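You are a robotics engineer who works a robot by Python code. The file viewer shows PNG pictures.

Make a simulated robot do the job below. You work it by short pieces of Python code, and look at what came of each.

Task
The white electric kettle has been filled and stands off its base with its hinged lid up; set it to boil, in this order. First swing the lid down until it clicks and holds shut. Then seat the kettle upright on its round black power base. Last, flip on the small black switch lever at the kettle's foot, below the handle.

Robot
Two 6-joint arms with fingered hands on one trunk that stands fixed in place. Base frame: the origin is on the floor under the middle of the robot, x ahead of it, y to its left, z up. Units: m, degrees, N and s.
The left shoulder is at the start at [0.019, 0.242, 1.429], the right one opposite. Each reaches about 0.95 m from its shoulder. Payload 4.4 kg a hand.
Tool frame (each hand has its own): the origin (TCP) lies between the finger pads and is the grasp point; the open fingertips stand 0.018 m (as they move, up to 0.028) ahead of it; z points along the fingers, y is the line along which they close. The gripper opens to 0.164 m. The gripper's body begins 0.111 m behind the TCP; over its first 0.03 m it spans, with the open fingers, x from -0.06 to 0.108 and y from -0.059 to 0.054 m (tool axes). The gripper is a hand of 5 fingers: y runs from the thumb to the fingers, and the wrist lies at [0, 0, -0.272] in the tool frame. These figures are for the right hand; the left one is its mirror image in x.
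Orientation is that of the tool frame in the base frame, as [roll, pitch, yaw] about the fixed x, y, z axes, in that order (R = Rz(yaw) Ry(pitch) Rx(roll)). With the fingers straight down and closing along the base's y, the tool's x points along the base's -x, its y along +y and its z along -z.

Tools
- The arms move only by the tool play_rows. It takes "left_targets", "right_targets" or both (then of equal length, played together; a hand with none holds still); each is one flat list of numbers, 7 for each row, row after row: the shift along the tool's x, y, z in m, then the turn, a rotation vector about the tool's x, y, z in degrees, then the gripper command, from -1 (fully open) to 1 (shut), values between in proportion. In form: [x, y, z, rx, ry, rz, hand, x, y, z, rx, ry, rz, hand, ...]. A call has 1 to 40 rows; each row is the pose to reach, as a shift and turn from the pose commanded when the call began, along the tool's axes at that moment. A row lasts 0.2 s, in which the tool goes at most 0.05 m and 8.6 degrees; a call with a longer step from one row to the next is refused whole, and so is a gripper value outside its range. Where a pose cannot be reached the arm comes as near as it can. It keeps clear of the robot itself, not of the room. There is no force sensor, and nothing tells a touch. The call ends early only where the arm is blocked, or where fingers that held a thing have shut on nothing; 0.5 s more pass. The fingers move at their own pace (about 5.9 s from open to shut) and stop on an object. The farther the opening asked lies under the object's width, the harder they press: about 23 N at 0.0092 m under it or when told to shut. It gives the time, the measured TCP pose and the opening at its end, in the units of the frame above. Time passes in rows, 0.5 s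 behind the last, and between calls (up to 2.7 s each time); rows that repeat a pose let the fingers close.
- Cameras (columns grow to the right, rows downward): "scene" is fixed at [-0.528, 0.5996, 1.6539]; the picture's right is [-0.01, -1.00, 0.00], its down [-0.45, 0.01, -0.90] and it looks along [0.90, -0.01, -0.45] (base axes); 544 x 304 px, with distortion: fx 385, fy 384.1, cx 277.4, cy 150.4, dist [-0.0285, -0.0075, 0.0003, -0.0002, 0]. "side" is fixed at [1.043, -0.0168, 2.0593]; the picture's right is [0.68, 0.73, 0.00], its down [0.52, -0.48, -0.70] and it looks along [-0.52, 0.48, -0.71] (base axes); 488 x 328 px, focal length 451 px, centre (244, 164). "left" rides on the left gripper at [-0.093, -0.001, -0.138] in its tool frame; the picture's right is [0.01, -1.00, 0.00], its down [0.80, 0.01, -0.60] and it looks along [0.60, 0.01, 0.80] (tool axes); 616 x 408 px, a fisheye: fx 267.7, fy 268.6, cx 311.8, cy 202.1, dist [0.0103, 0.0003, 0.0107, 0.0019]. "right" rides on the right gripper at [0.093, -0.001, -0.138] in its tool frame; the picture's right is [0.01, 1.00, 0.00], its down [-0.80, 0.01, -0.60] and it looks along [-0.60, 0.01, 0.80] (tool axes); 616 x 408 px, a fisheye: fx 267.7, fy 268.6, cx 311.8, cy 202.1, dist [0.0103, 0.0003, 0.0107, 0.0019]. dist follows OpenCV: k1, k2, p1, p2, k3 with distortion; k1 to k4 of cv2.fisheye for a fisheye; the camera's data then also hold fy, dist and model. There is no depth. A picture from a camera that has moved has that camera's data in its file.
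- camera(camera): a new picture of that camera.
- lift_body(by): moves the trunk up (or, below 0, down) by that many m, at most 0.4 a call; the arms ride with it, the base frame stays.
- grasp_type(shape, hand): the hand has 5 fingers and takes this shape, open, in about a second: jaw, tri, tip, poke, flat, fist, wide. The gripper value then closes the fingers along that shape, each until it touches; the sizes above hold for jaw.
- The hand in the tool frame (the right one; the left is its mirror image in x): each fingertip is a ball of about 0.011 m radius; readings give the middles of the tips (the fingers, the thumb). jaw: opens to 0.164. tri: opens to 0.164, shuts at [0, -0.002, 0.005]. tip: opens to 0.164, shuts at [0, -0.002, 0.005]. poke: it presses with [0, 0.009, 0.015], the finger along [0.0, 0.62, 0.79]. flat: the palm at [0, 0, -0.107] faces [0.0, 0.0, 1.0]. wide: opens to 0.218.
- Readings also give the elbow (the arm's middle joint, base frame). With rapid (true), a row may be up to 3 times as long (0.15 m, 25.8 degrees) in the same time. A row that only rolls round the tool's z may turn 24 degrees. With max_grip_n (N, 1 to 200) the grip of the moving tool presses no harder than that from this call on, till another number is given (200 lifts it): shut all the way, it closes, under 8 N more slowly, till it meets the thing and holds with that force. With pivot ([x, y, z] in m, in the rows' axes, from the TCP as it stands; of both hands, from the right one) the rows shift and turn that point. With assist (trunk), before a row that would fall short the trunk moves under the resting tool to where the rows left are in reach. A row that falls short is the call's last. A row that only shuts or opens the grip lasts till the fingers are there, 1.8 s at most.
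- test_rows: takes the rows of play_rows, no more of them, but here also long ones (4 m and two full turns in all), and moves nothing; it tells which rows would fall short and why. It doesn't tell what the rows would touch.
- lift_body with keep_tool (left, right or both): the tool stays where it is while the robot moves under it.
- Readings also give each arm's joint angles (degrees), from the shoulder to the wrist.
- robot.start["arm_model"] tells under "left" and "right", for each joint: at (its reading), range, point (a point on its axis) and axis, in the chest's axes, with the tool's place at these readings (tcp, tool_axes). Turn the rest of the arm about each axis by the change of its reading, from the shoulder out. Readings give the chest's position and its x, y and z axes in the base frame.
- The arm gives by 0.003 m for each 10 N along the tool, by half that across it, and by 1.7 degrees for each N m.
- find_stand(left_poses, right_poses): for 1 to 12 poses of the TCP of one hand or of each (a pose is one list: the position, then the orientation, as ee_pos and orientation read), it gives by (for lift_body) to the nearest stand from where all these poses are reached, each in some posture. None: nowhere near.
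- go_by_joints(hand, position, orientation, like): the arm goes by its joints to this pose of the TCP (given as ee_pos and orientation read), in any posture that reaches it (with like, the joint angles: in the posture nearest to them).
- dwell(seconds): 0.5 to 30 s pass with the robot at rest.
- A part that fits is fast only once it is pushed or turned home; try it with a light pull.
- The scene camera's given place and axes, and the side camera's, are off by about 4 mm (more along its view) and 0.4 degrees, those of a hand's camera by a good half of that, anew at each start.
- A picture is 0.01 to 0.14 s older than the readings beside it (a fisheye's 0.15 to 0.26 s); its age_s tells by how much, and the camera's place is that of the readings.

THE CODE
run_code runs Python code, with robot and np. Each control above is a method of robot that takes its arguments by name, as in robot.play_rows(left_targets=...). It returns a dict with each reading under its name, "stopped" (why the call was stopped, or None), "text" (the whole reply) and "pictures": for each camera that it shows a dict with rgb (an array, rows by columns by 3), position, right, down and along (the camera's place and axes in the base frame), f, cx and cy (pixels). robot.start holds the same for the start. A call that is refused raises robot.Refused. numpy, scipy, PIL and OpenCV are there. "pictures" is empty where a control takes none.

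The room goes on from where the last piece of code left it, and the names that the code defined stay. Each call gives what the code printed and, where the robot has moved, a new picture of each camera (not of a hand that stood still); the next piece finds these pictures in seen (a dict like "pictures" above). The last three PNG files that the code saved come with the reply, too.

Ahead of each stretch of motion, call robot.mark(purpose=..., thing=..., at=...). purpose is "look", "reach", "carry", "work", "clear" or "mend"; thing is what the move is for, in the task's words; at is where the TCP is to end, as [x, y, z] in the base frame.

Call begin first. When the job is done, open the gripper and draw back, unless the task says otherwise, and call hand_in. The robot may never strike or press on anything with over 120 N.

Request:
begin()

```text
The code runs in /workdir/runs/start0.
clock: 0.0
left_ee_pos: [0.3721, 0.5652, 1.4911]
left_orientation: [179.9, 0.1, 179.9]
left_grip_width: 0.1641
left_shape: jaw
left_fingertips: [[-0.0433, 0.0926, 0.0077], [-0.014, 0.0927, 0.0074], [0.0139, 0.0926, 0.0066], [0.0438, 0.0925, 0.0075], [-0.0002, -0.0963, 0.0036]]
left_joint angles: [-1.3, 137.1, 0.0, 74.4, -43.7, 99.7, -101.2]
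left_elbow: [0.0556, 0.4811, 1.6892]
right_ee_pos: [0.6623, -0.2428, 1.1006]
right_orientation: [-179.9, -0.1, 179.9]
right_grip_width: 0.164
right_shape: jaw
right_fingertips: [[0.0429, 0.0928, 0.0074], [0.0141, 0.0933, 0.0075], [-0.0146, 0.0929, 0.007], [-0.0427, 0.0936, 0.0066], [0.0006, -0.0958, 0.0037]]
right_joint angles: [55.8, 15.6, 0.0, 60.1, 17.8, -114.1, -81.0]
right_elbow: [0.3475, -0.2843, 1.2742]
trunk travel left (down, up): [-0.681, 0.061]
chest position: [0.008, 0.0003, 1.4283]
chest axes: [[1.0, 0.0, -0.0065], [0.0, 1.0, 0.0], [0.0065, 0.0, 1.0]]
at 0 s; pictures: scene, right, left, side
```

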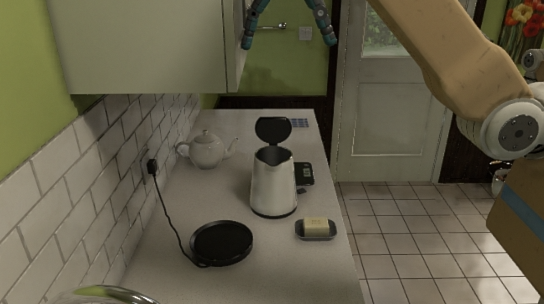

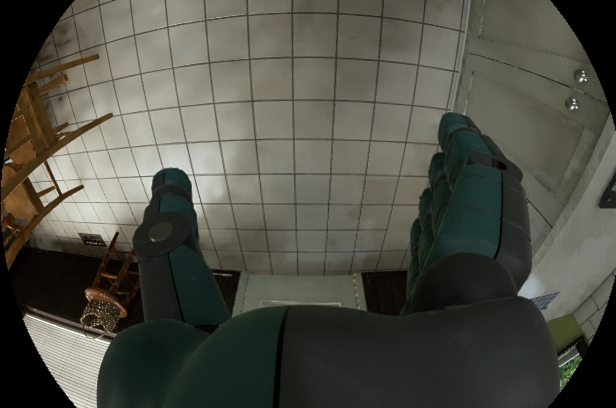

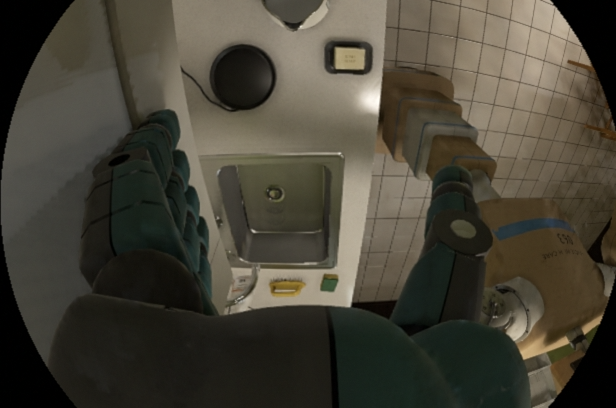

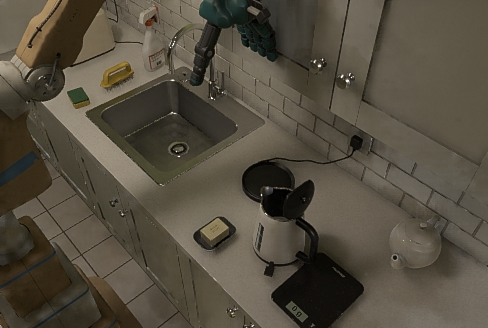

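```python
from PIL import Image
import cv2, json
S=robot.start
print({k:v for k,v in S.items() if k not in('pictures','text')})
for k,p in S['pictures'].items():
    print(k,{a:b for a,b in p.items() if a!='rgb'})
def crop(p,box,s,name):
    im=Image.fromarray(p['rgb']).crop(box)
    im=im.resize((im.width*s,im.height*s),Image.BICUBIC); im.save(name)
P=S['pictures']
crop(P['scene'],(170,100,350,280),6,'a.png')
crop(P['side'],(220,140,380,328),6,'b.png')
crop(P['left'],(190,0,390,130),5,'c.png')
```

```text
{'stopped': None, 'clock': 0.0, 'left_ee_pos': [0.3721, 0.5652, 1.4911], 'left_orientation': [179.9, 0.1, 179.9], 'left_grip_width': 0.1641, 'left_shape': 'jaw', 'left_fingertips': [[-0.0433, 0.0926, 0.0077], [-0.014, 0.0927, 0.0074], [0.0139, 0.0926, 0.0066], [0.0438, 0.0925, 0.0075], [-0.0002, -0.0963, 0.0036]], 'left_joint angles': [-1.3, 137.1, 0.0, 74.4, -43.7, 99.7, -101.2], 'left_elbow': [0.0556, 0.4811, 1.6892], 'right_ee_pos': [0.6623, -0.2428, 1.1006], 'right_orientation': [-179.9, -0.1, 179.9], 'right_grip_width': 0.164, 'right_shape': 'jaw', 'right_fingertips': [[0.0429, 0.0928, 0.0074], [0.0141, 0.0933, 0.0075], [-0.0146, 0.0929, 0.007], [-0.0427, 0.0936, 0.0066], [0.0006, -0.0958, 0.0037]], 'right_joint angles': [55.8, 15.6, 0.0, 60.1, 17.8, -114.1, -81.0], 'right_elbow': [0.3475, -0.2843, 1.2742], 'trunk travel left (down, up)': [-0.681, 0.061], 'chest position': [0.008, 0.0003, 1.4283], 'chest axes': [[1.0, 0.0, -0.0065], [0.0, 1.0, 0.0], [0.0065, 0.0, 1.0]], 'arm_model': {'left': {'at': [-1.33, 137.06, 0.0, 74.44, -43.75, 99.73, -101.17], 'range': [[-66.0, 170.0], [-23.0, 147.0], [0.0, 0.0], [2.0, 144.0], [-164.0, 164.0], [-115.0, 115.0], [-172.0, 172.0]], 'point': [[0.0119, 0.1704, 0.0011], [0.0114, 0.2424, 0.0011], [0.0122, 0.3147, 0.0788], [0.0449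, 0.4835, 0.2594], [0.1376, 0.5235, 0.3002], [0.3519, 0.5655, 0.3402], [0.3525, 0.5656, 0.2852]], 'axis': [[0.0017, -0.9554, -0.2955], [0.9998, 0.0068, -0.0165], [0.0, 0.0, 0.0], [-0.0163, 0.732, -0.6811], [-0.9652, -0.1894, -0.1805], [-0.1923, 0.9813, -0.0014], [-0.0117, -0.0009, 0.9999]], 'slides': [False, False, False, False, False, False, False], 'tcp': [0.355, 0.5658, 0.0683], 'tool_axes': [[-0.9999, 0.0014, -0.0117], [0.0014, 1.0, 0.0009], [0.0117, 0.0009, -0.9999]]}, 'right': {'at': [55.84, 15.57, 0.0, 60.09, 17.83, -114.13, -81.04], 'range': [[-66.0, 170.0], [-23.0, 147.0], [0.0, 0.0], [2.0, 144.0], [-164.0, 164.0], [-115.0, 115.0], [-172.0, 172.0]], 'point': [[0.0119, -0.1704, 0.0011], [0.0295, -0.2396, 0.0101], [0.1175, -0.2544, -0.0471], [0.3402, -0.2812, -0.1563], [0.4475, -0.2738, -0.1392], [0.6466, -0.2421, -0.0463], [0.6472, -0.2422, -0.1013]], 'axis': [[-0.0017, -0.9553, 0.2956], [-0.5571, -0.2446, -0.7936], [0.0, 0.0, 0.0], [0.0217, -0.9596, 0.2805], [0.8969, 0.1427, 0.4187], [0.156, -0.9878, 0.0025], [0.0112, -0.0008, -0.9999]], 'slides': [False, False, False, False, False, False, False], 'tcp': [0.6496, -0.2423, -0.3182], 'tool_axes': [[-0.9999, -0.0003, -0.0112], [-0.0003, 1.0, -0.0008], [0.0112, -0.0008, -0.9999]]}}}
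scene {'position': array([-0.528 ,  0.5996,  1.6539]), 'right': array([-0.0132, -0.9999,  0.    ]), 'down': array([-0.4455,  0.0059, -0.8953]), 'along': array([ 0.8952, -0.0119, -0.4455]), 'f': 385.0, 'cx': 277.4, 'cy': 150.4, 'fy': 384.1, 'dist': array([-0.0285, -0.0075,  0.0003, -0.0002,  0.    ]), 'model': 'radial', 'age_s': 0.117}
right {'position': array([ 0.5682, -0.2436,  1.2403]), 'right': array([-1.240e-02,  9.999e-01, -1.000e-04]), 'down': array([0.8013, 0.0099, 0.5982]), 'along': array([ 0.5981,  0.0074, -0.8014]), 'f': 267.7, 'cx': 311.8, 'cy': 202.1, 'fy': 268.6, 'dist': array([0.0103, 0.0003, 0.0107, 0.0019]), 'model': 'fisheye', 'age_s': 0.193}
left {'position': array([0.4661, 0.5649, 1.6285]), 'right': array([-1.280e-02, -9.999e-01, -5.000e-04]), 'down': array([-0.8006,  0.01  ,  0.5992]), 'along': array([-0.5991,  0.0081, -0.8007]), 'f': 267.7, 'cx': 311.8, 'cy': 202.1, 'fy': 268.6, 'dist': array([0.0103, 0.0003, 0.0107, 0.0019]), 'model': 'fisheye', 'age_s': 0.215}
side {'position': array([ 1.043 , -0.0168,  2.0593]), 'right': array([0.6792, 0.7339, 0.    ]), 'down': array([ 0.5224, -0.4834, -0.7024]), 'along': array([-0.5155,  0.4771, -0.7118]), 'f': 450.6, 'cx': 244.0, 'cy': 164.0, 'age_s': 0.095}
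at 0 s; pictures: a.png, b.png, c.png
```

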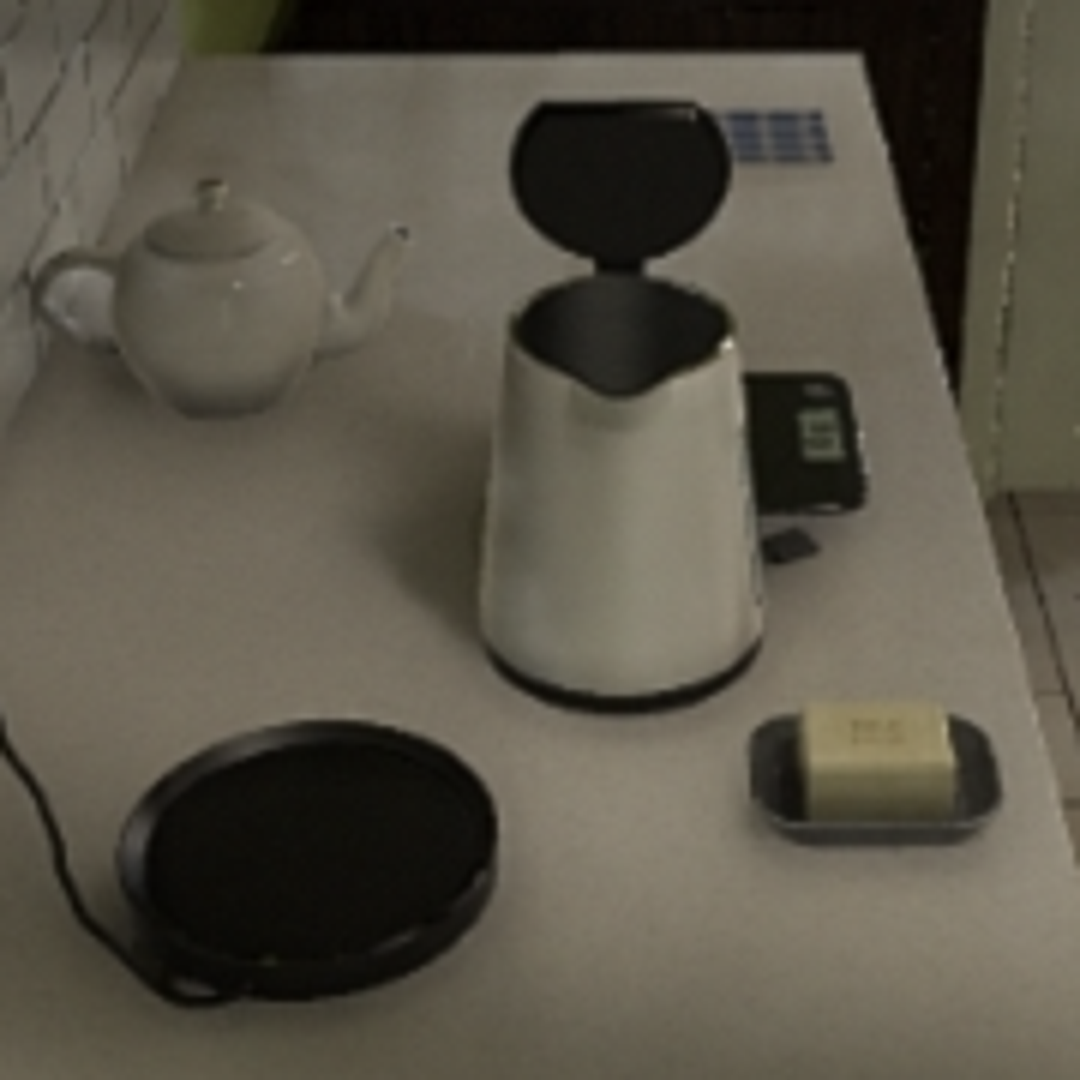

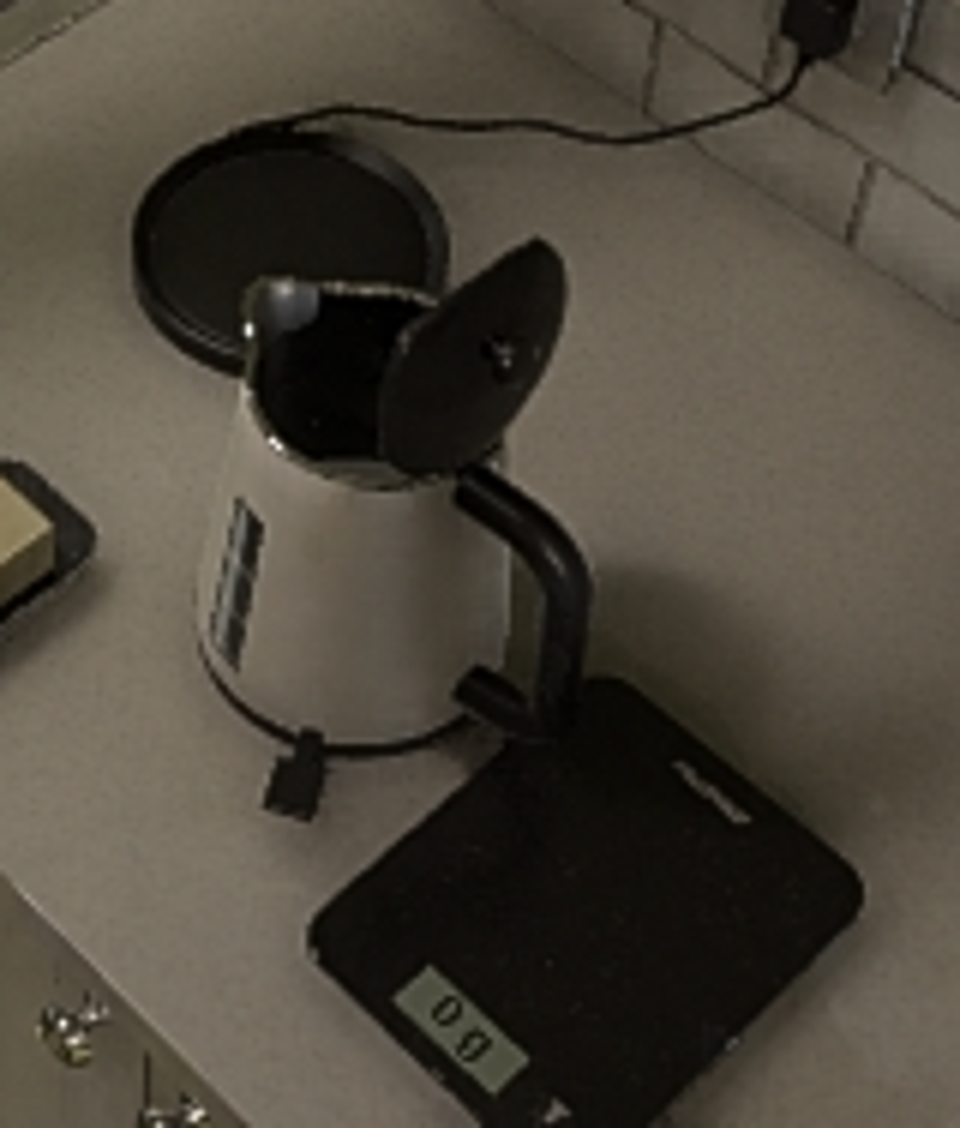

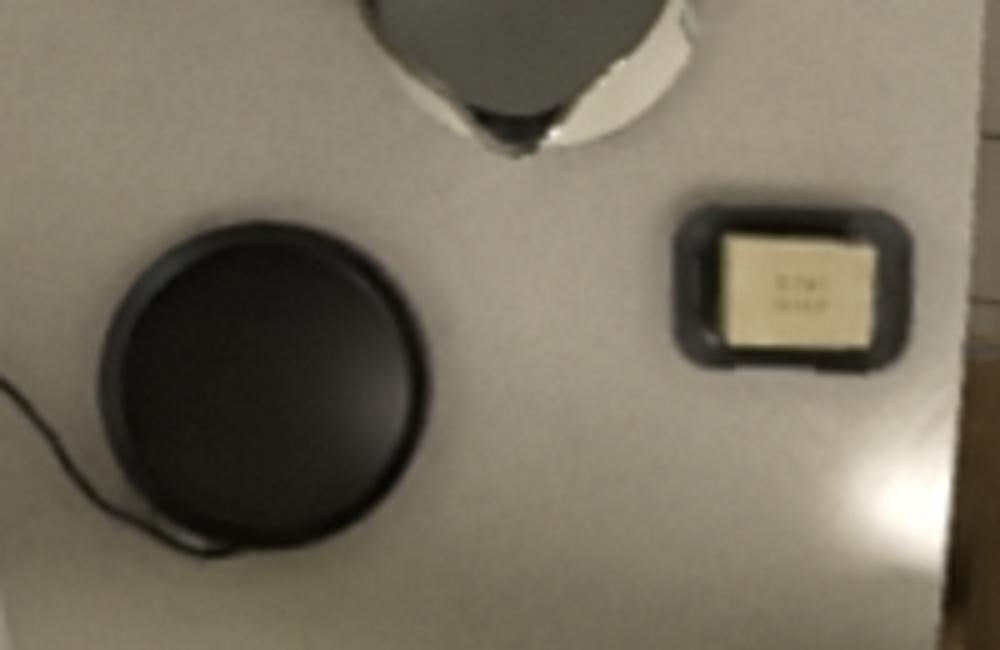

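```python
from scipy.spatial.transform import Rotation as Rot
from scipy.optimize import least_squares
np.set_printoptions(precision=4,suppress=True,linewidth=150)
def Kof(p): return np.array([[p['f'],0,p['cx']],[0,p.get('fy',p['f']),p['cy']],[0,0,1.]])
def Rof(p): return np.array([p['right'],p['down'],p['along']])
def ray(p,u,v):
    pt=np.array([[[u,v]]],float);m=p.get('model')
    if m=='fisheye': n=cv2.fisheye.undistortPoints(pt,Kof(p),np.array(p['dist']))[0,0]
    elif m=='radial': n=cv2.undistortPoints(pt,Kof(p),np.array(p['dist']))[0,0]
    else: n=np.array([(u-p['cx'])/p['f'],(v-p['cy'])/p['f']])
    d=Rof(p).T@np.array([n[0],n[1],1]); return np.array(p['position']),d/np.linalg.norm(d)
def proj(p,X):
    X=np.atleast_2d(np.array(X,float)); c=(X-p['position'])@Rof(p).T; m=p.get('model')
    if m=='fisheye':
        r=np.hypot(c[:,0],c[:,1]); th=np.arctan2(r,c[:,2]);k=p['dist']
        td=th*(1+k[0]*th**2+k[1]*th**4+k[2]*th**6+k[3]*th**8)
        n=c[:,:2]*(td/np.maximum(r,1e-9))[:,None]
        return n*[p['f'],p['fy']]+[p['cx'],p['cy']]
    if m=='radial':
        return cv2.projectPoints(c.reshape(-1,1,3),np.zeros(3),np.zeros(3),Kof(p),np.array(p['dist']))[0][:,0]
    return c[:,:2]/c[:,2:]*p['f']+[p['cx'],p['cy']]
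def tri(*obs):
    A=np.zeros((3,3));b=np.zeros(3);rs=[ray(*o) for o in obs]
    for o,d in rs:
        M=np.eye(3)-np.outer(d,d);A+=M;b+=M@o
    X=np.linalg.solve(A,b)
    return X,[round(float(np.linalg.norm(np.cross(X-o,d))),4) for o,d in rs]
def onz(p,u,v,z):
    o,d=ray(p,u,v);return o+d*(z-o[2])/d[2]
sc=lambda u,v:(P['scene'],170+(u+.5)/6-.5,100+(v+.5)/6-.5)
sd=lambda u,v:(P['side'],220+(u+.5)/6-.5,140+(v+.5)/6-.5)
lf=lambda u,v:(P['left'],190+(u+.5)/5-.5,(v+.5)/5-.5)
print('base c',tri(sc(308,845),sd(290,240),lf(265,385)))
print('spout',tri(sc(615,397),sd(255,285),lf(518,155)))
print('soap',tri(sc(877,730),(P['side'],214,229),lf(800,292)))
print('lever',tri(sc(795,545),sd(292,795)))
print('lid top L',tri(sc(542,103),sd(540,238)))
print('lid top R',tri(sc(697,103),sd(410,325)))
print('hinge',tri(sc(620,268),sd(470,475)))
print('teapot knob',tri(sc(210,190),(P['side'],423,226)))
print('scale disp',tri(sc(820,435),sd(460,1030)))
```

```text
base c (array([0.3446, 0.7468, 0.9339]), [0.0032, 0.0063, 0.007])
spout (array([0.4605, 0.5984, 1.111 ]), [0.0037, 0.005, 0.0028])
soap (array([0.3915, 0.4724, 0.9608]), [0.0021, 0.0064, 0.0047])
lever (array([0.5937, 0.4966, 0.9395]), [0.0035, 0.0035])
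lid top L (array([0.5851, 0.6371, 1.2155]), [0.0023, 0.0023])
lid top R (array([0.5822, 0.5583, 1.2171]), [0.0009, 0.0009])
hinge (array([0.6017, 0.5934, 1.1105]), [0.0067, 0.0067])
teapot knob (array([0.8281, 0.8573, 1.0599]), [0.0046, 0.0046])
scale disp (array([0.7263, 0.4704, 0.9358]), [0.0046, 0.0046])
at 0 s; pictures: none, as the robot has not moved
```

```python
def save(p,name,box=None,s=3,g=1.0):
    a=p['rgb'].astype(float)/255
    im=Image.fromarray((255*a**g).astype(np.uint8))
    if box: im=im.crop(box)
    im=im.resize((im.width*s,im.height*s),Image.BICUBIC); im.save(name); return im
save(P['scene'],'a.png',g=.7);save(P['side'],'b.png',g=.7);save(P['left'],'c.png',(150,0,450,320),4,g=.7)
```

```text
at 0 s; pictures: a.png, b.png, c.png
```

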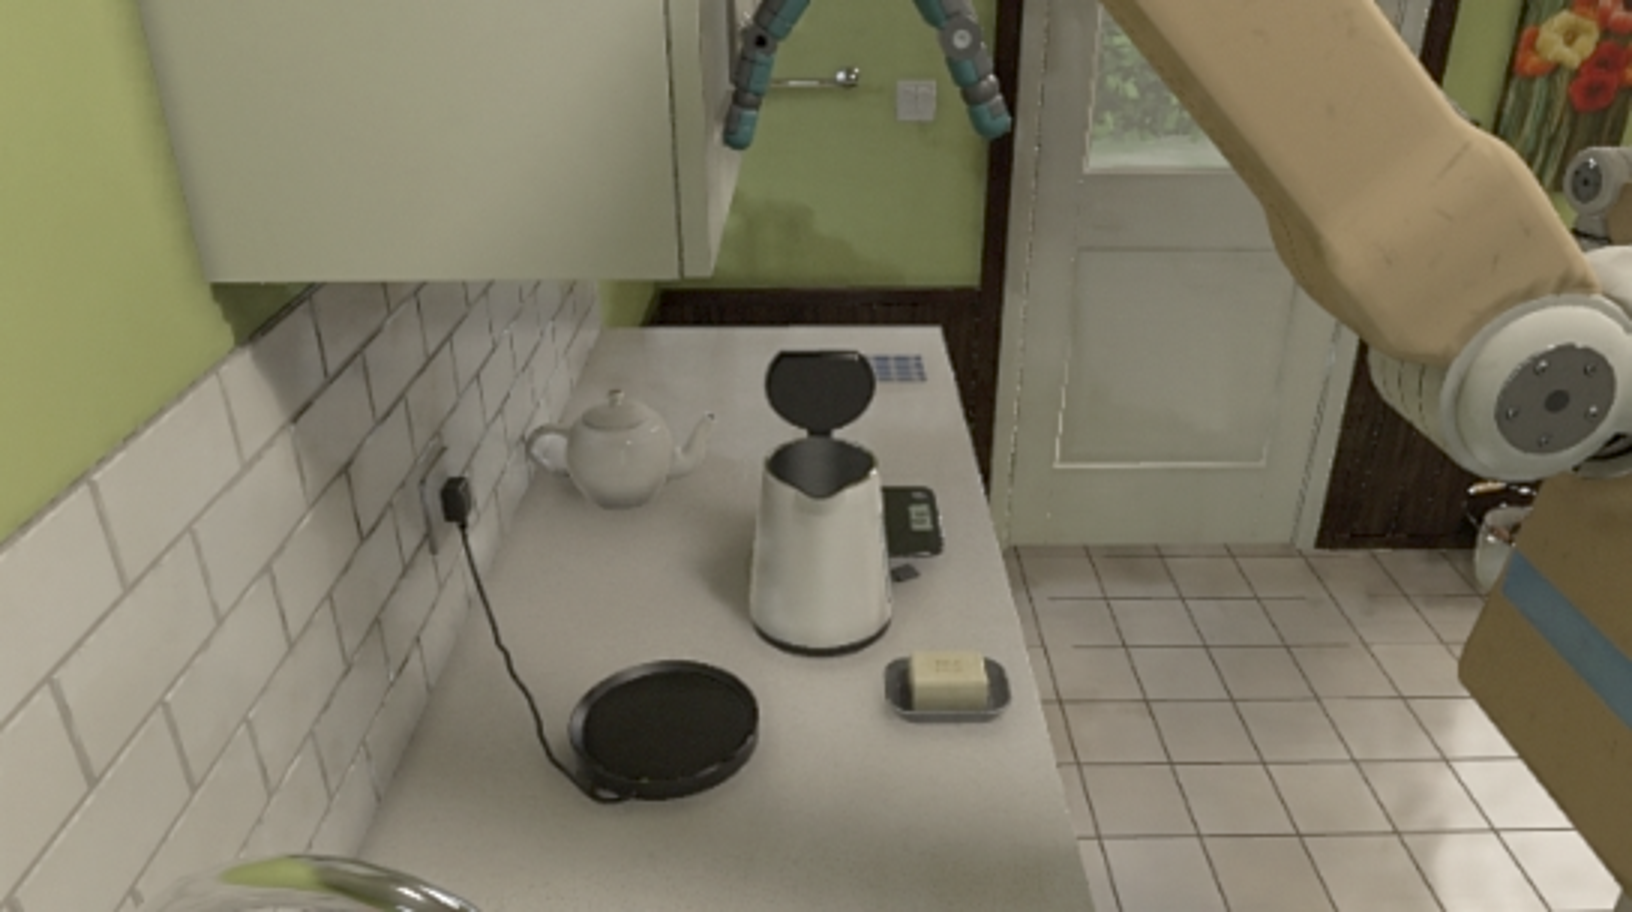

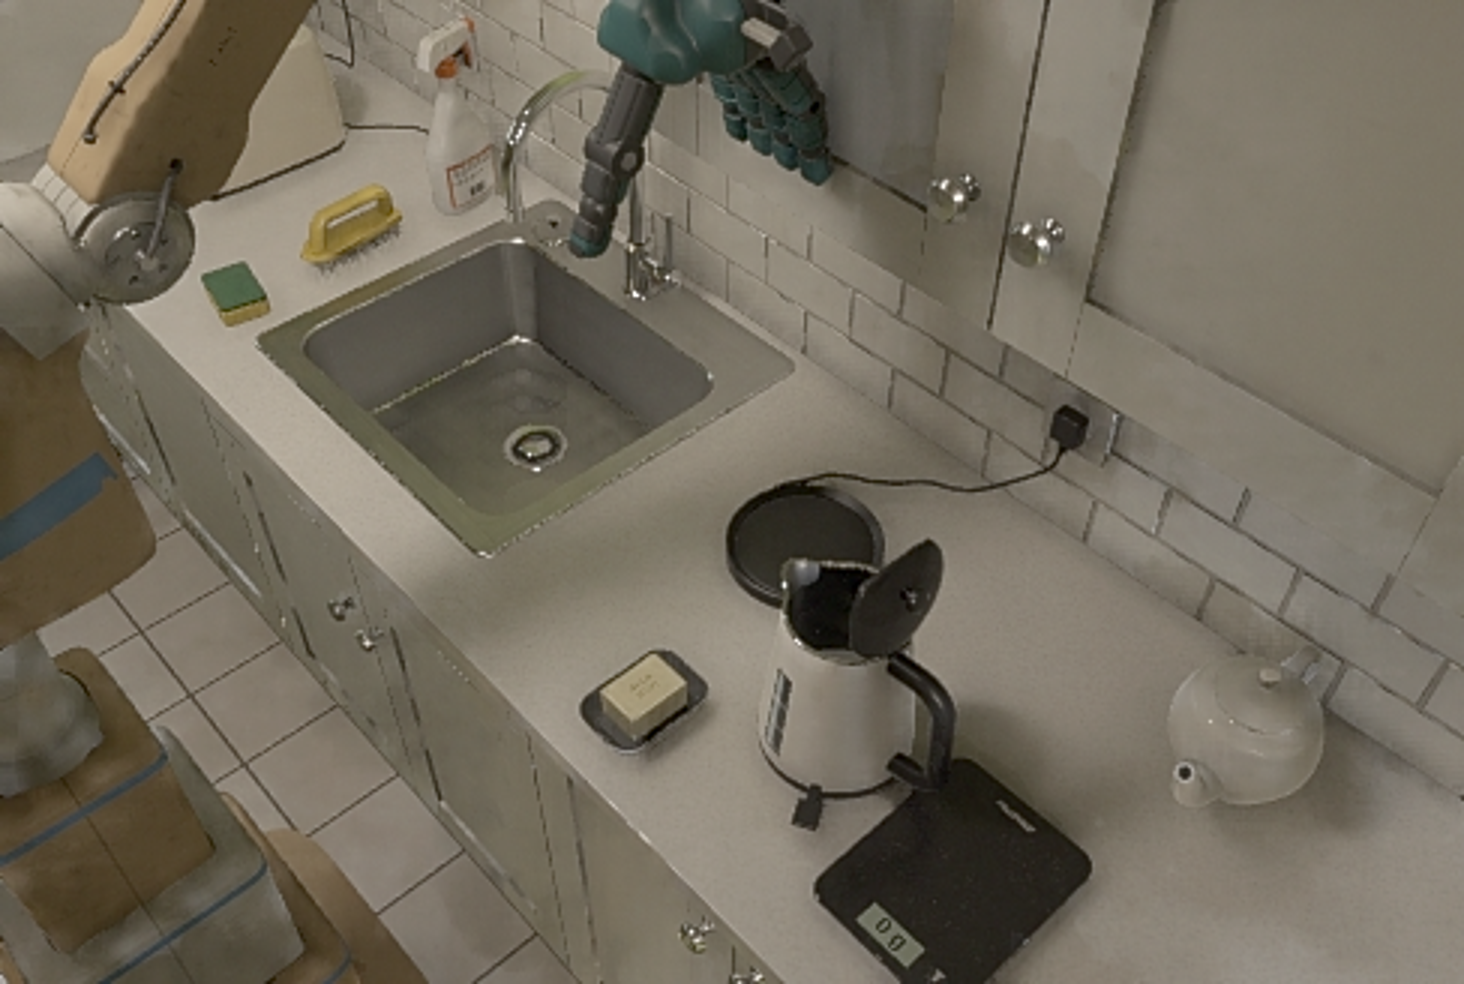

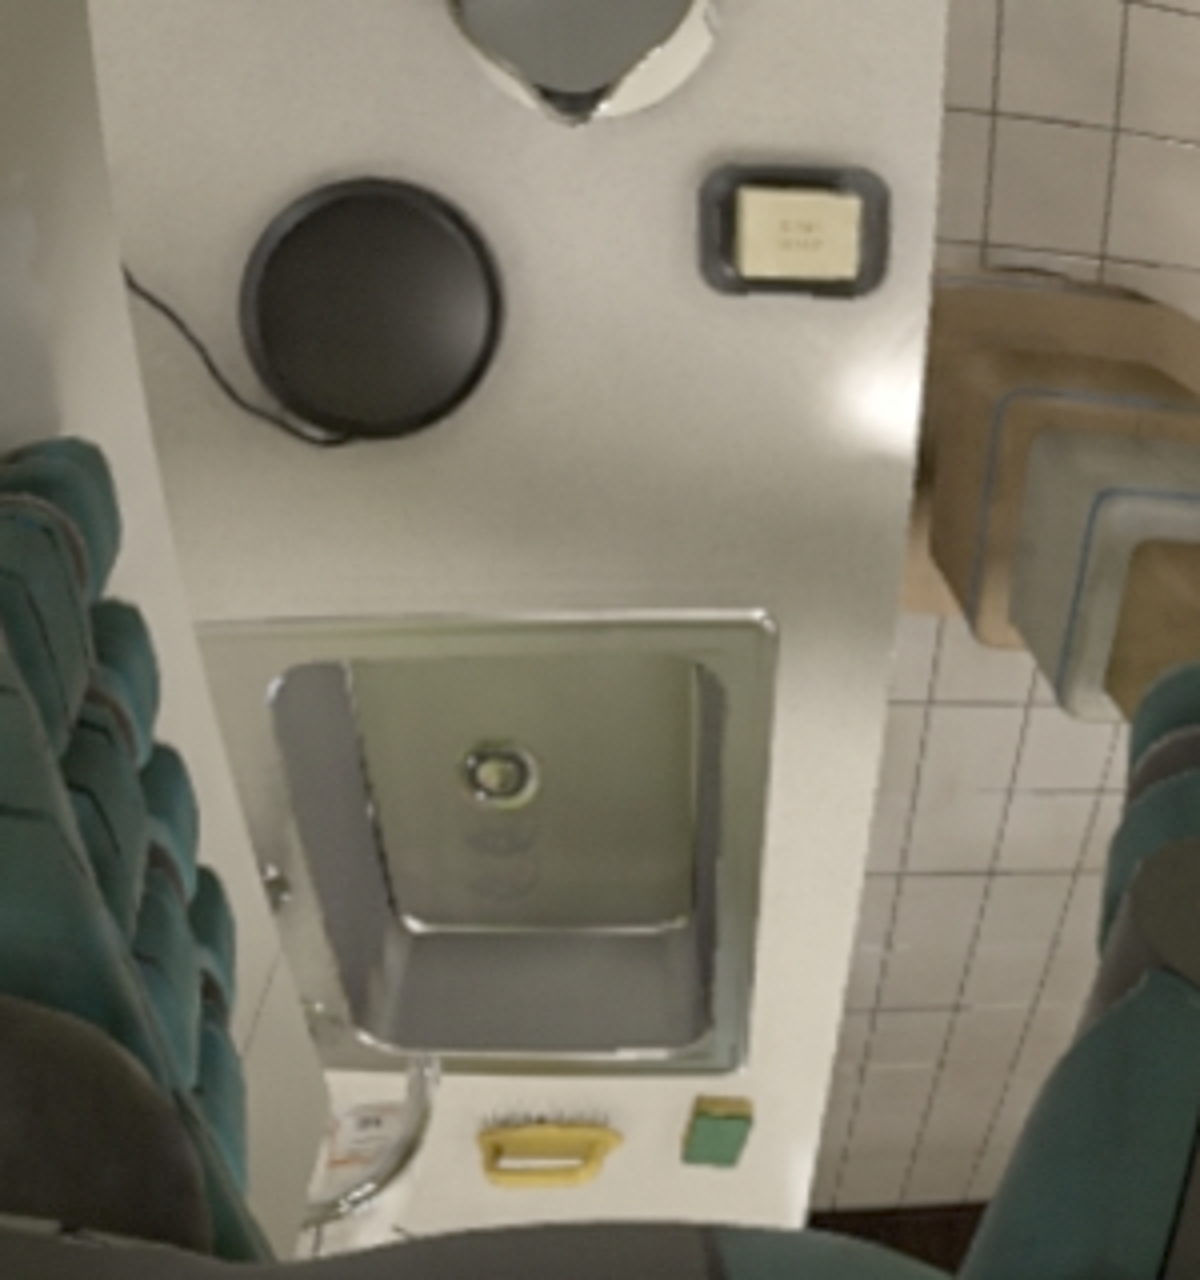

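```python
from PIL import ImageDraw
def zoom(p,box,s,g=.7,pts=None,lines=None,grid=10):
    a=p['rgb'].astype(float)/255
    im=Image.fromarray((255*a**g).astype(np.uint8)).crop(box)
    im=im.resize((im.width*s,im.height*s),Image.BICUBIC); d=ImageDraw.Draw(im)
    T=lambda q:((q[0]-box[0]+.5)*s-.5,(q[1]-box[1]+.5)*s-.5)
    if grid:
        for u in range(-(-box[0]//grid)*grid,box[2],grid):
            x=T((u,0))[0]; d.line([(x,0),(x,6)],fill='yellow'); d.text((x-8,7),str(u),fill='yellow')
        for v in range(-(-box[1]//grid)*grid,box[3],grid):
            y=T((0,v))[1]; d.line([(0,y),(6,y)],fill='yellow'); d.text((8,y-5),str(v),fill='yellow')
    if pts is not None:
        for q in proj(p,pts):
            x,y=T(q); d.ellipse([x-1.5,y-1.5,x+1.5,y+1.5],fill='red')
    for L in (lines or []):
        d.line([T(q) for q in proj(p,L)],fill='cyan')
    return im
def hcat(ims,name):
    W=sum(i.width for i in ims);H=max(i.height for i in ims);o=Image.new('RGB',(W,H));x=0
    for i in ims:o.paste(i,(x,0));x+=i.width
    o.save(name)
hcat([zoom(P['scene'],(290,205,340,255),10),zoom(P['side'],(190,205,240,255),10),zoom(P['left'],(323,30,373,80),10)],'a.png')
hcat([zoom(P['scene'],(240,110,320,225),9),zoom(P['side'],(245,170,325,285),9)],'b.png')
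hcat([zoom(P['scene'],(230,10,345,60),7),zoom(P['side'],(180,30,290,95),7)],'c.png')
```

```text
at 0 s; pictures: a.png, b.png, c.png
```

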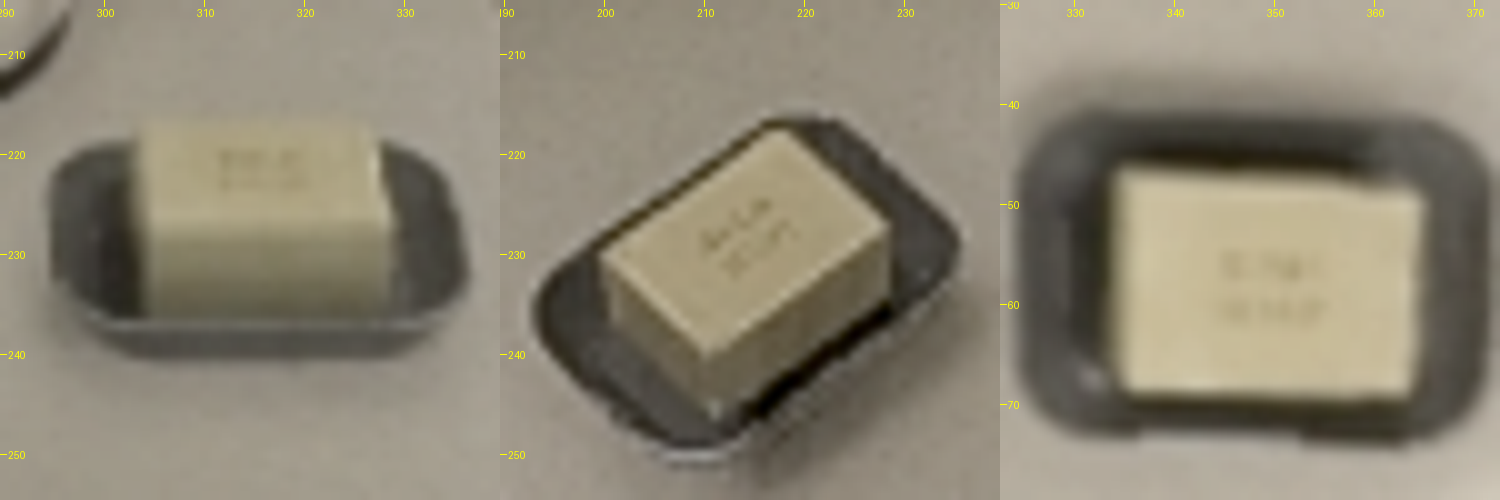

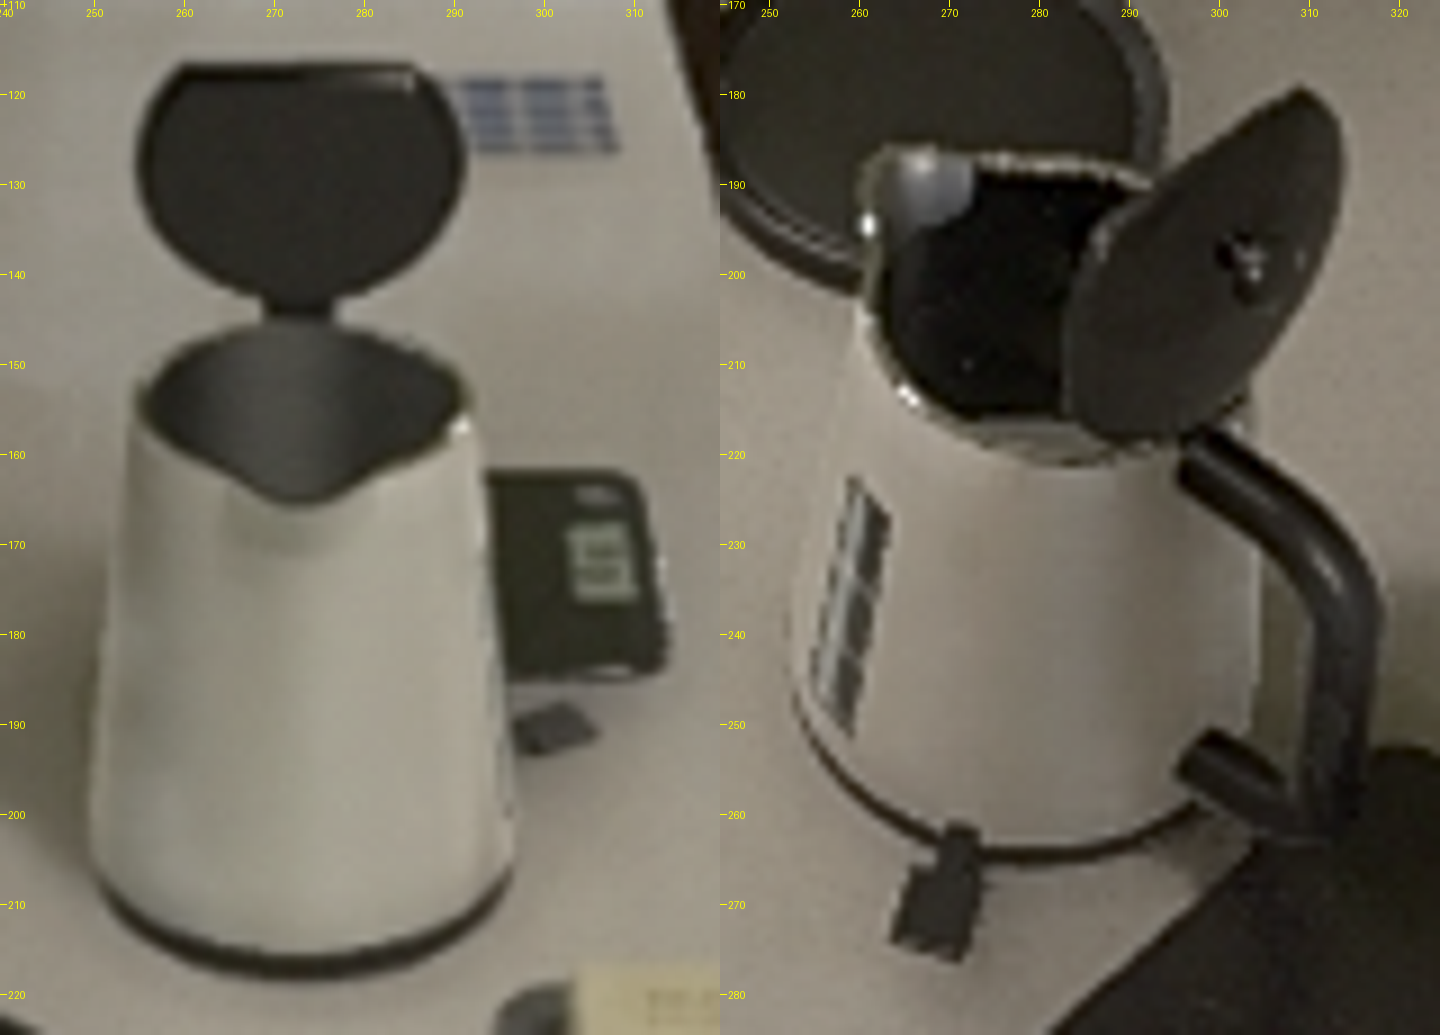

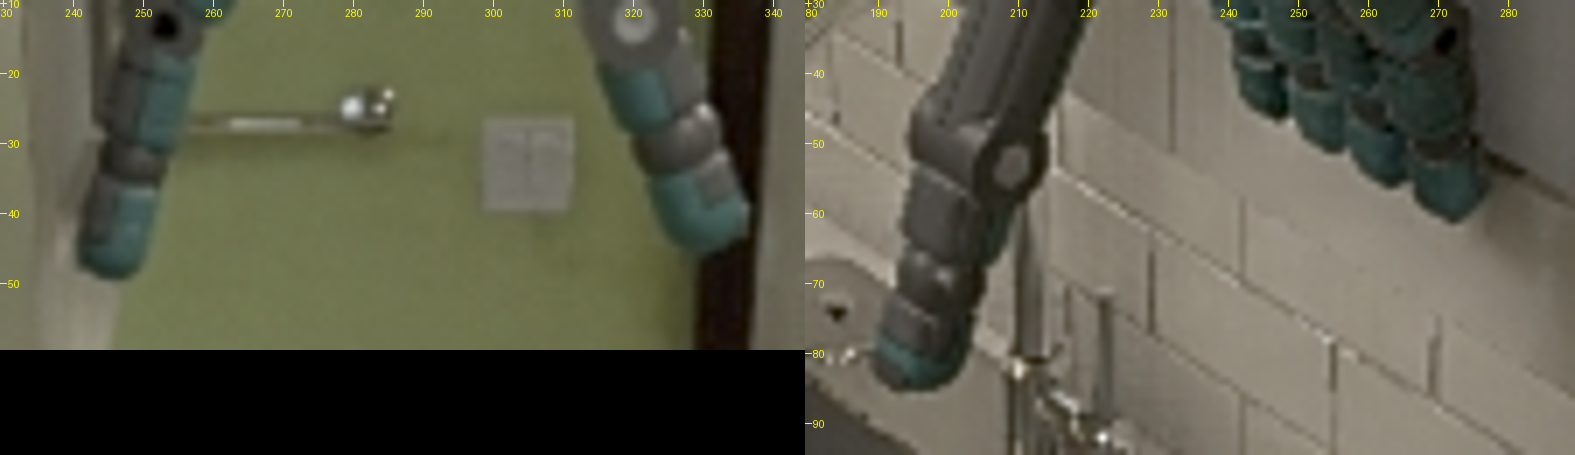

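```python
def Rtool(o): return Rot.from_euler('xyz',o,degrees=True).as_matrix()
def corr(p,x):
    q=dict(p); R=Rof(p); u,_,vt=np.linalg.svd(R);R=u@vt
    R2=Rot.from_rotvec(x[3:]).as_matrix()@R
    q['position']=np.array(p['position'])+R.T@x[:3]; q['right'],q['down'],q['along']=R2; return q
f3=lambda u,v:((u+.5)/3-.5,(v+.5)/3-.5)
f4=lambda u,v:(150+(u+.5)/4-.5,(v+.5)/4-.5)
PICS={'sc0':('scene',P['scene']),'sd0':('side',P['side']),'l0':('left',P['left'])}
OBS={
'soapc':{'sc0':(315.7,221.7),'sd0':(214.2,228.5),'l0':(349.5,58.4)},
'soap_-x+y':{'sc0':(303.7,226.7),'sd0':(217.5,216.8),'l0':(334.5,68.8)},
'soap_-x-y':{'sc0':(329.2,226.5),'sd0':(199.3,230.3),'l0':(364,69.5)},
'soap_+x-y':{'sc0':(327.3,217),'sd0':(210.5,240.3),'l0':(365.3,48.2)},
'soap_+x+y':{'sc0':(303,217),'sd0':(228.8,226.8),'l0':(333.7,46.2)},
'drain':{'sd0':f3(535,446),'l0':f4(500,775)},
'sinkc':{'sd0':f3(484,556),'l0':f4(774,613)},
'sinkc2':{'sd0':f3(257,342),'l0':f4(744,1072)},
'sponge':{'sd0':f3(234,285),'l0':f4(716,1140)},
'lidL':{'sc0':(259.7,116.7),'sd0':(309,179.3)},
'lidR':{'sc0':(285.7,116.7),'sd0':(286.3,195)},
'teaknob':{'sc0':f3(616,394),'sd0':f3(1270,675)},
'teaspout':{'sc0':f3(711,416),'sd0':f3(1184,772)},
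'disp':{'sc0':(306.3,172),'sd0':f3(890,934)},
'lev1':{'sc0':(306.2,191),'sd0':(263.3,274.3)},
'lev2':{'sc0':(302.3,187.3),'sd0':(271.3,276.7)},
'plug':{'sc0':f3(456,499),'sd0':f3(1069,426)},
'spout':{'sc0':(272.7,166),'sd0':(262,186.5),'l0':f4(574,124)},
'thumb':{'sc0':(330,40.3),'sd0':(195.3,79.3)},
'f1':{'sd0':(271.3,55.3)},
'f4':{'sc0':(245.7,44),'sd0':(245.5,41.5)},
}
Rl=Rtool(S['left_orientation']);pl=np.array(S['left_ee_pos']);ft=np.array(S['left_fingertips'])@Rl.T+pl
KN={'thumb':ft[4],'f1':ft[0],'f4':ft[3]}
for k in KN: print(k,KN[k],proj(P['scene'],KN[k]),proj(P['side'],KN[k]))
cams=['scene','side','left']
def BA(verbose=True):
    global CX,PT
    names=list(OBS)
    X0=[KN[n] if n in KN else tri(*[(PICS[c][1],*uv) for c,uv in OBS[n].items()])[0] for n in names]
    def res(x):
        cx={c:x[6*i:6*i+6] for i,c in enumerate(cams)};r=[]
        for c in cams:
            s=.55 if c=='left' else 1
            r+=list(cx[c]/(s*np.array([.003,.003,.005,.005,.005,.005])))
        Q={k:corr(p,cx[c]) for k,(c,p) in PICS.items()}
        for i,n in enumerate(names):
            X=x[18+3*i:21+3*i]
            for c,uv in OBS[n].items(): r+=list((proj(Q[c],X)[0]-uv)/.6)
            if n in KN: r+=list((X-KN[n])/.003)
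        return np.array(r)
    o=least_squares(res,np.r_[np.zeros(18),np.ravel(X0)],loss='soft_l1',x_scale=.001)
    CX={c:o.x[6*i:6*i+6] for i,c in enumerate(cams)}
    PT={n:o.x[18+3*i:21+3*i] for i,n in enumerate(names)}
    if verbose:
        print(CX)
        for n in names: print(n,PT[n],[np.round(proj(corr(PICS[c][1],CX[PICS[c][0]]),PT[n])[0]-uv,1) for c,uv in OBS[n].items()])
BA()
```

```text
thumb [0.3721 0.4689 1.4873] [[329.1106  40.6771]] [[198.6102  80.0298]]
f1 [0.4156 0.6577 1.4836] [[247.9313  38.9872]] [[273.4256  57.441 ]]
f4 [0.3285 0.6578 1.4837] [[245.6936  46.2667]] [[248.0046  43.1255]]
{'scene': array([-0.0007,  0.0007,  0.0011,  0.0026, -0.001 , -0.001 ]), 'side': array([ 0.0011,  0.0003,  0.0003,  0.003 , -0.0052,  0.0031]), 'left': array([ 0.    ,  0.0004,  0.0001,  0.0011, -0.0007, -0.    ])}
soapc [0.3925 0.4744 0.9548] [array([-0.1,  0. ]), array([-0.2, -0.1]), array([ 0.1, -0.1])]
soap_-x+y [0.366  0.5109 0.9568] [array([0.2, 0.2]), array([ 0. , -0.4]), array([-0. , -0.3])]
soap_-x-y [0.3669 0.4376 0.9559] [array([-0. ,  0.2]), array([-0.2, -0.4]), array([ 0.1, -0.5])]
soap_+x-y [0.4188 0.4371 0.9538] [array([-0.3, -0.5]), array([-0.4,  0.7]), array([-0.2,  0.3])]
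soap_+x+y [0.4194 0.5117 0.9534] [array([-0.7, -0.2]), array([0.5, 0.4]), array([0.6, 0.9])]
drain [-0.1493  0.7226  0.7478] [array([0., 0.]), array([0., 0.])]
sinkc [0.1117 0.476  0.9172] [array([0.3, 0.2]), array([0.1, 0.3])]
sinkc2 [-0.404   0.4767  0.9193] [array([-0.2, -0.4]), array([-0. , -0.5])]
sponge [-0.5012  0.5034  0.9415] [array([0.1, 0.3]), array([-0. ,  0.5])]
lidL [0.5898 0.639  1.2109] [array([0.1, 0.1]), array([ 0.1, -0.1])]
lidR [0.587  0.5579 1.2113] [array([0.2, 0.1]), array([ 0.1, -0.1])]
teaknob [0.8334 0.8601 1.0577] [array([-0.2, -0.2]), array([-0.1,  0.1])]
teaspout [0.8327 0.7384 1.0248] [array([0.2, 0.1]), array([ 0.1, -0.1])]
disp [0.7323 0.4727 0.9294] [array([0.1, 0.1]), array([ 0.1, -0.1])]
lev1 [0.5952 0.4843 0.9325] [array([0.2, 0.1]), array([ 0.1, -0.1])]
lev2 [0.6166 0.4954 0.9339] [array([0.4, 0.2]), array([ 0.3, -0.2])]
plug [0.5137 0.9729 1.0808] [array([-0.1, -0.1]), array([-0.1,  0.1])]
spout [0.4623 0.5994 1.1064] [array([ 0.2, -0.1]), array([-0.3,  0.2]), array([-0.4, -0. ])]
thumb [0.3718 0.4671 1.4852] [array([-0.2, -0.2]), array([-0.1,  0. ])]
f1 [0.4156 0.6587 1.4847] [array([-0.1,  0.1])]
f4 [0.3291 0.6572 1.4848] [array([0. , 0.2]), array([ 0.1, -0.2])]
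at 0 s; pictures: none, as the robot has not moved
```

```python
Q={k:corr(P[k],CX[k]) for k in cams}
def circ(c,r,n=60):
    t=np.linspace(0,2*np.pi,n);return np.c_[c[0]+r*np.cos(t),c[1]+r*np.sin(t),np.full(n,c[2])]
def fitcirc(obs,x0,fixz=None):
    def res(x):
        r=[]
        for p,uvs in obs:
            C=proj(p,circ([x[0],x[1],x[2] if fixz is None else fixz],x[3],1500))
            for uv in uvs: r.append(np.min(np.linalg.norm(C-uv,axis=1)))
        return r
    o=least_squares(res,x0,x_scale=.001,diff_step=1e-4);return o.x,np.round(o.fun,1)
print('kettle bottom',fitcirc([(Q['scene'],[(273,218.7),(260,216.3),(252,210.7),(286,216),(294,210.3)]),(Q['side'],[(278,266),(288,264.7),(262,260),(256,254),(296,260.5)])],[.535,.6,.915,.075]))
print('kettle rim',fitcirc([(Q['scene'],[(254.3,154),(292,153),(262,146.3),(284,146.3)]),(Q['side'],[(283,221.3),(270,218),(260.3,204),(285,187.7),(303.5,212)])],[.535,.6,1.11,.06]))
hcat([zoom(Q['scene'],(180,210,260,275),7),zoom(Q['side'],(235,150,305,210),7),zoom(Q['left'],(205,38,285,118),7)],'a.png')
# cabinet
def ony(p,u,v,y):
    o,d=ray(p,u,v);return o+d*(y-o[1])/d[1]
for y in (.68,.69,.7,.71):
    print(y,[ony(Q['side'],*f3(*uv),y) for uv in [(992,327),(1060,372),(1375,610),(695,143)]],ony(Q['scene'],*f3(712,276),y),[ony(Q['left'],*f4(*uv),y) for uv in [(92,10),(125,270),(195,620),(325,1070)]])
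print('wall',onz(Q['scene'],*f3(400,770),.915),onz(Q['side'],*f3(1090,545),.915),'edge',onz(Q['scene'],*f3(1060,780),.915),onz(Q['left'],*f4(935,250),.915))
```

```text
kettle bottom (array([0.5436, 0.5994, 0.9124, 0.0766]), array([0.1, 0. , 0. , 0.2, 0.2, 0.2, 0. , 0.1, 0.2, 0.1]))
kettle rim (array([0.5455, 0.598 , 1.106 , 0.06  ]), array([0.3, 0.4, 0.2, 0.1, 0.3, 0.2, 0.3, 0.1, 0.4]))
0.68 [array([0.5881, 0.68  , 1.4166]), array([0.6531, 0.68  , 1.4128]), array([0.9182, 0.68  , 1.3754]), array([0.2502, 0.68  , 1.4238])] [0.3158 0.68   1.3809] [array([0.5024, 0.68  , 1.3998]), array([0.4435, 0.68  , 1.4004]), array([0.3551, 0.68  , 1.4002]), array([0.1848, 0.68  , 1.4013])]
0.69 [array([0.5816, 0.69  , 1.4074]), array([0.6475, 0.69  , 1.4036]), array([0.9164, 0.69  , 1.3656]), array([0.2388, 0.69  , 1.4147])] [0.4217 0.69   1.3468] [array([0.5056, 0.69  , 1.3799]), array([0.4415, 0.69  , 1.3806]), array([0.3455, 0.69  , 1.3803]), array([0.1604, 0.69  , 1.3815])]
0.7 [array([0.575 , 0.7   , 1.3982]), array([0.6419, 0.7   , 1.3943]), array([0.9146, 0.7   , 1.3558]), array([0.2274, 0.7   , 1.4056])] [0.5275 0.7    1.3126] [array([0.5088, 0.7   , 1.36  ]), array([0.4396, 0.7   , 1.3607]), array([0.3358, 0.7   , 1.3605]), array([0.136 , 0.7   , 1.3618])]
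0.71 [array([0.5685, 0.71  , 1.389 ]), array([0.6363, 0.71  , 1.385 ]), array([0.9128, 0.71  , 1.346 ]), array([0.216 , 0.71  , 1.3965])] [0.6334 0.71   1.2785] [array([0.512 , 0.71  , 1.3402]), array([0.4377, 0.71  , 1.3409]), array([0.3262, 0.71  , 1.3406]), array([0.1116, 0.71  , 1.342 ])]
wall [0.2948 0.9889 0.915 ] [0.5633 0.9967 0.915 ] edge [0.2737 0.3821 0.915 ] [0.3827 0.3792 0.915 ]
at 0 s; pictures: a.png
```

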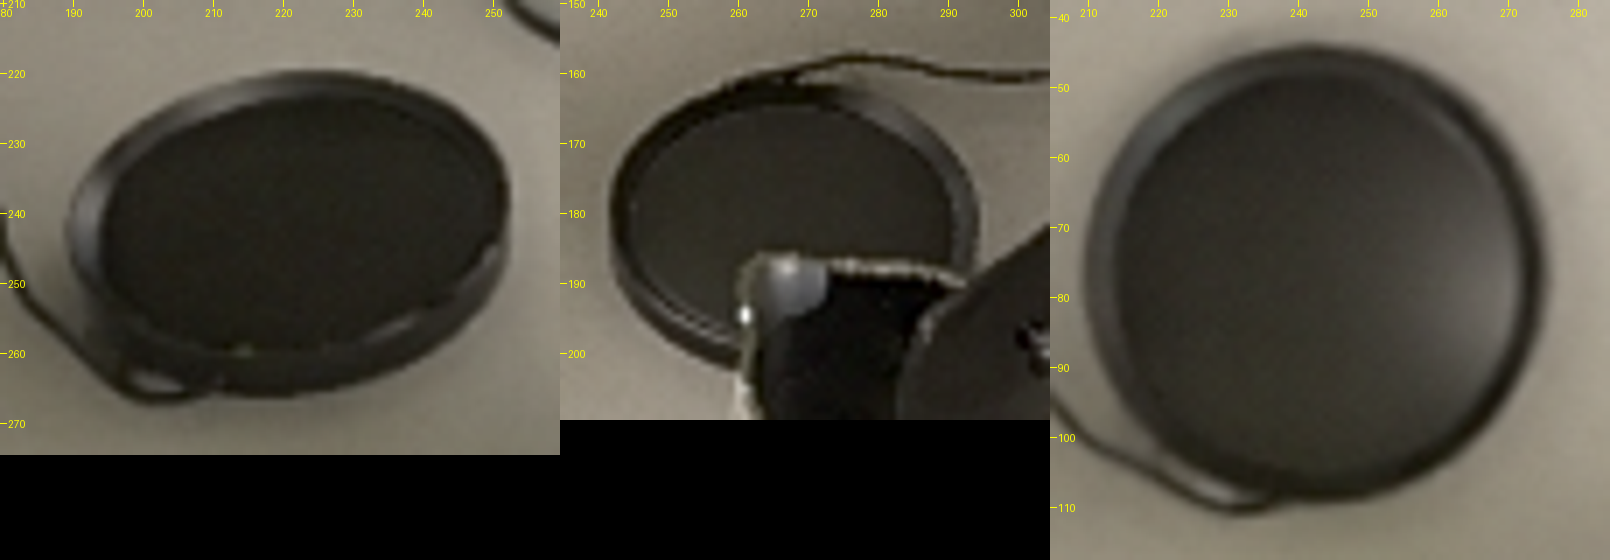

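```python
print('base top rim',fitcirc([(Q['scene'],[(225,219.4),(210,221.6),(197,228.7),(189,242),(240,222),(250,230.5),(252.4,237)]),(Q['side'],[(241.7,179),(246,169.7),(256,163),(280,163.7),(290,171.3),(294.3,181)]),(Q['left'],[(242,43.7),(220,52),(209.3,76),(215,94.5),(246,109.2),(262,50.5)])],[.345,.75,.935,.09]))
print('base bottom',fitcirc([(Q['scene'],[(219,266.3),(235,263.3),(247,255.7),(252,247)]),(Q['side'],[(243,189),(249,197),(259,202.3)]),(Q['left'],[(275.8,77),(271,93)])],[.345,.75,.915,.09]))
print('base floor',fitcirc([(Q['scene'],[(225,223.3),(210,225.7),(198,233.5),(194,245)]),(Q['side'],[(290.5,181),(286,172),(277,166),(266,164.3),(250,170),(244.5,180)]),(Q['left'],[(213.7,76),(222,55.5),(242,48),(271.3,77),(264,96)])],[.345,.75,.925,.08]))
yk=.5985
for n,uv in dict(h0=(297,220),h1=(305,226),h2=(311.5,232.5),h3=(314.3,239),h4=(313,252),h5=(312.3,260),h6=(304,257.5),h7=(297.5,253.7),knob=(303,199.5),hinge=(295,217),hout=(318.3,238),hin=(310.3,240),hout2=(316.8,252),hin2=(309.3,252)).items(): print(n,ony(Q['side'],*uv,yk))
print(tri((Q['scene'],301.3,190.7),(Q['side'],268.7,271)))
```

```text
base top rim (array([0.3485, 0.7492, 0.9322, 0.0891]), array([0.1, 0.2, 0.1, 0.6, 0.2, 0.3, 0.1, 0. , 0.2, 0. , 0.1, 0.4, 0.1, 0.1, 0.1, 0.2, 0.2, 0.2, 0.1]))
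base bottom (array([0.3446, 0.747 , 0.91  , 0.0855]), array([0. , 0.1, 0.2, 0.3, 0.6, 0.4, 0. , 0.1, 0.1]))
base floor (array([0.3478, 0.7488, 0.9271, 0.0784]), array([0.2, 0.1, 0. , 0.1, 0.2, 0.3, 0.1, 0.1, 0. , 0.1, 0.1, 0.5, 0.1, 0.1, 0.1]))
h0 [0.6003 0.5985 1.0866]
h1 [0.6289 0.5985 1.088 ]
h2 [0.6525 0.5985 1.0829]
h3 [0.6648 0.5985 1.0663]
h4 [0.6689 0.5985 1.0093]
h5 [0.6719 0.5985 0.9727]
h6 [0.6435 0.5985 0.9529]
h7 [0.6194 0.5985 0.9452]
knob [0.6094 0.5985 1.1805]
hinge [0.5923 0.5985 1.0921]
hout [0.6761 0.5985 1.0826]
hin [0.6532 0.5985 1.0494]
hout2 [0.6805 0.5985 1.0222]
hin2 [0.6573 0.5985 0.9964]
(array([0.598 , 0.502 , 0.9326]), [0.0005, 0.0005])
at 0 s; pictures: none, as the robot has not moved
```

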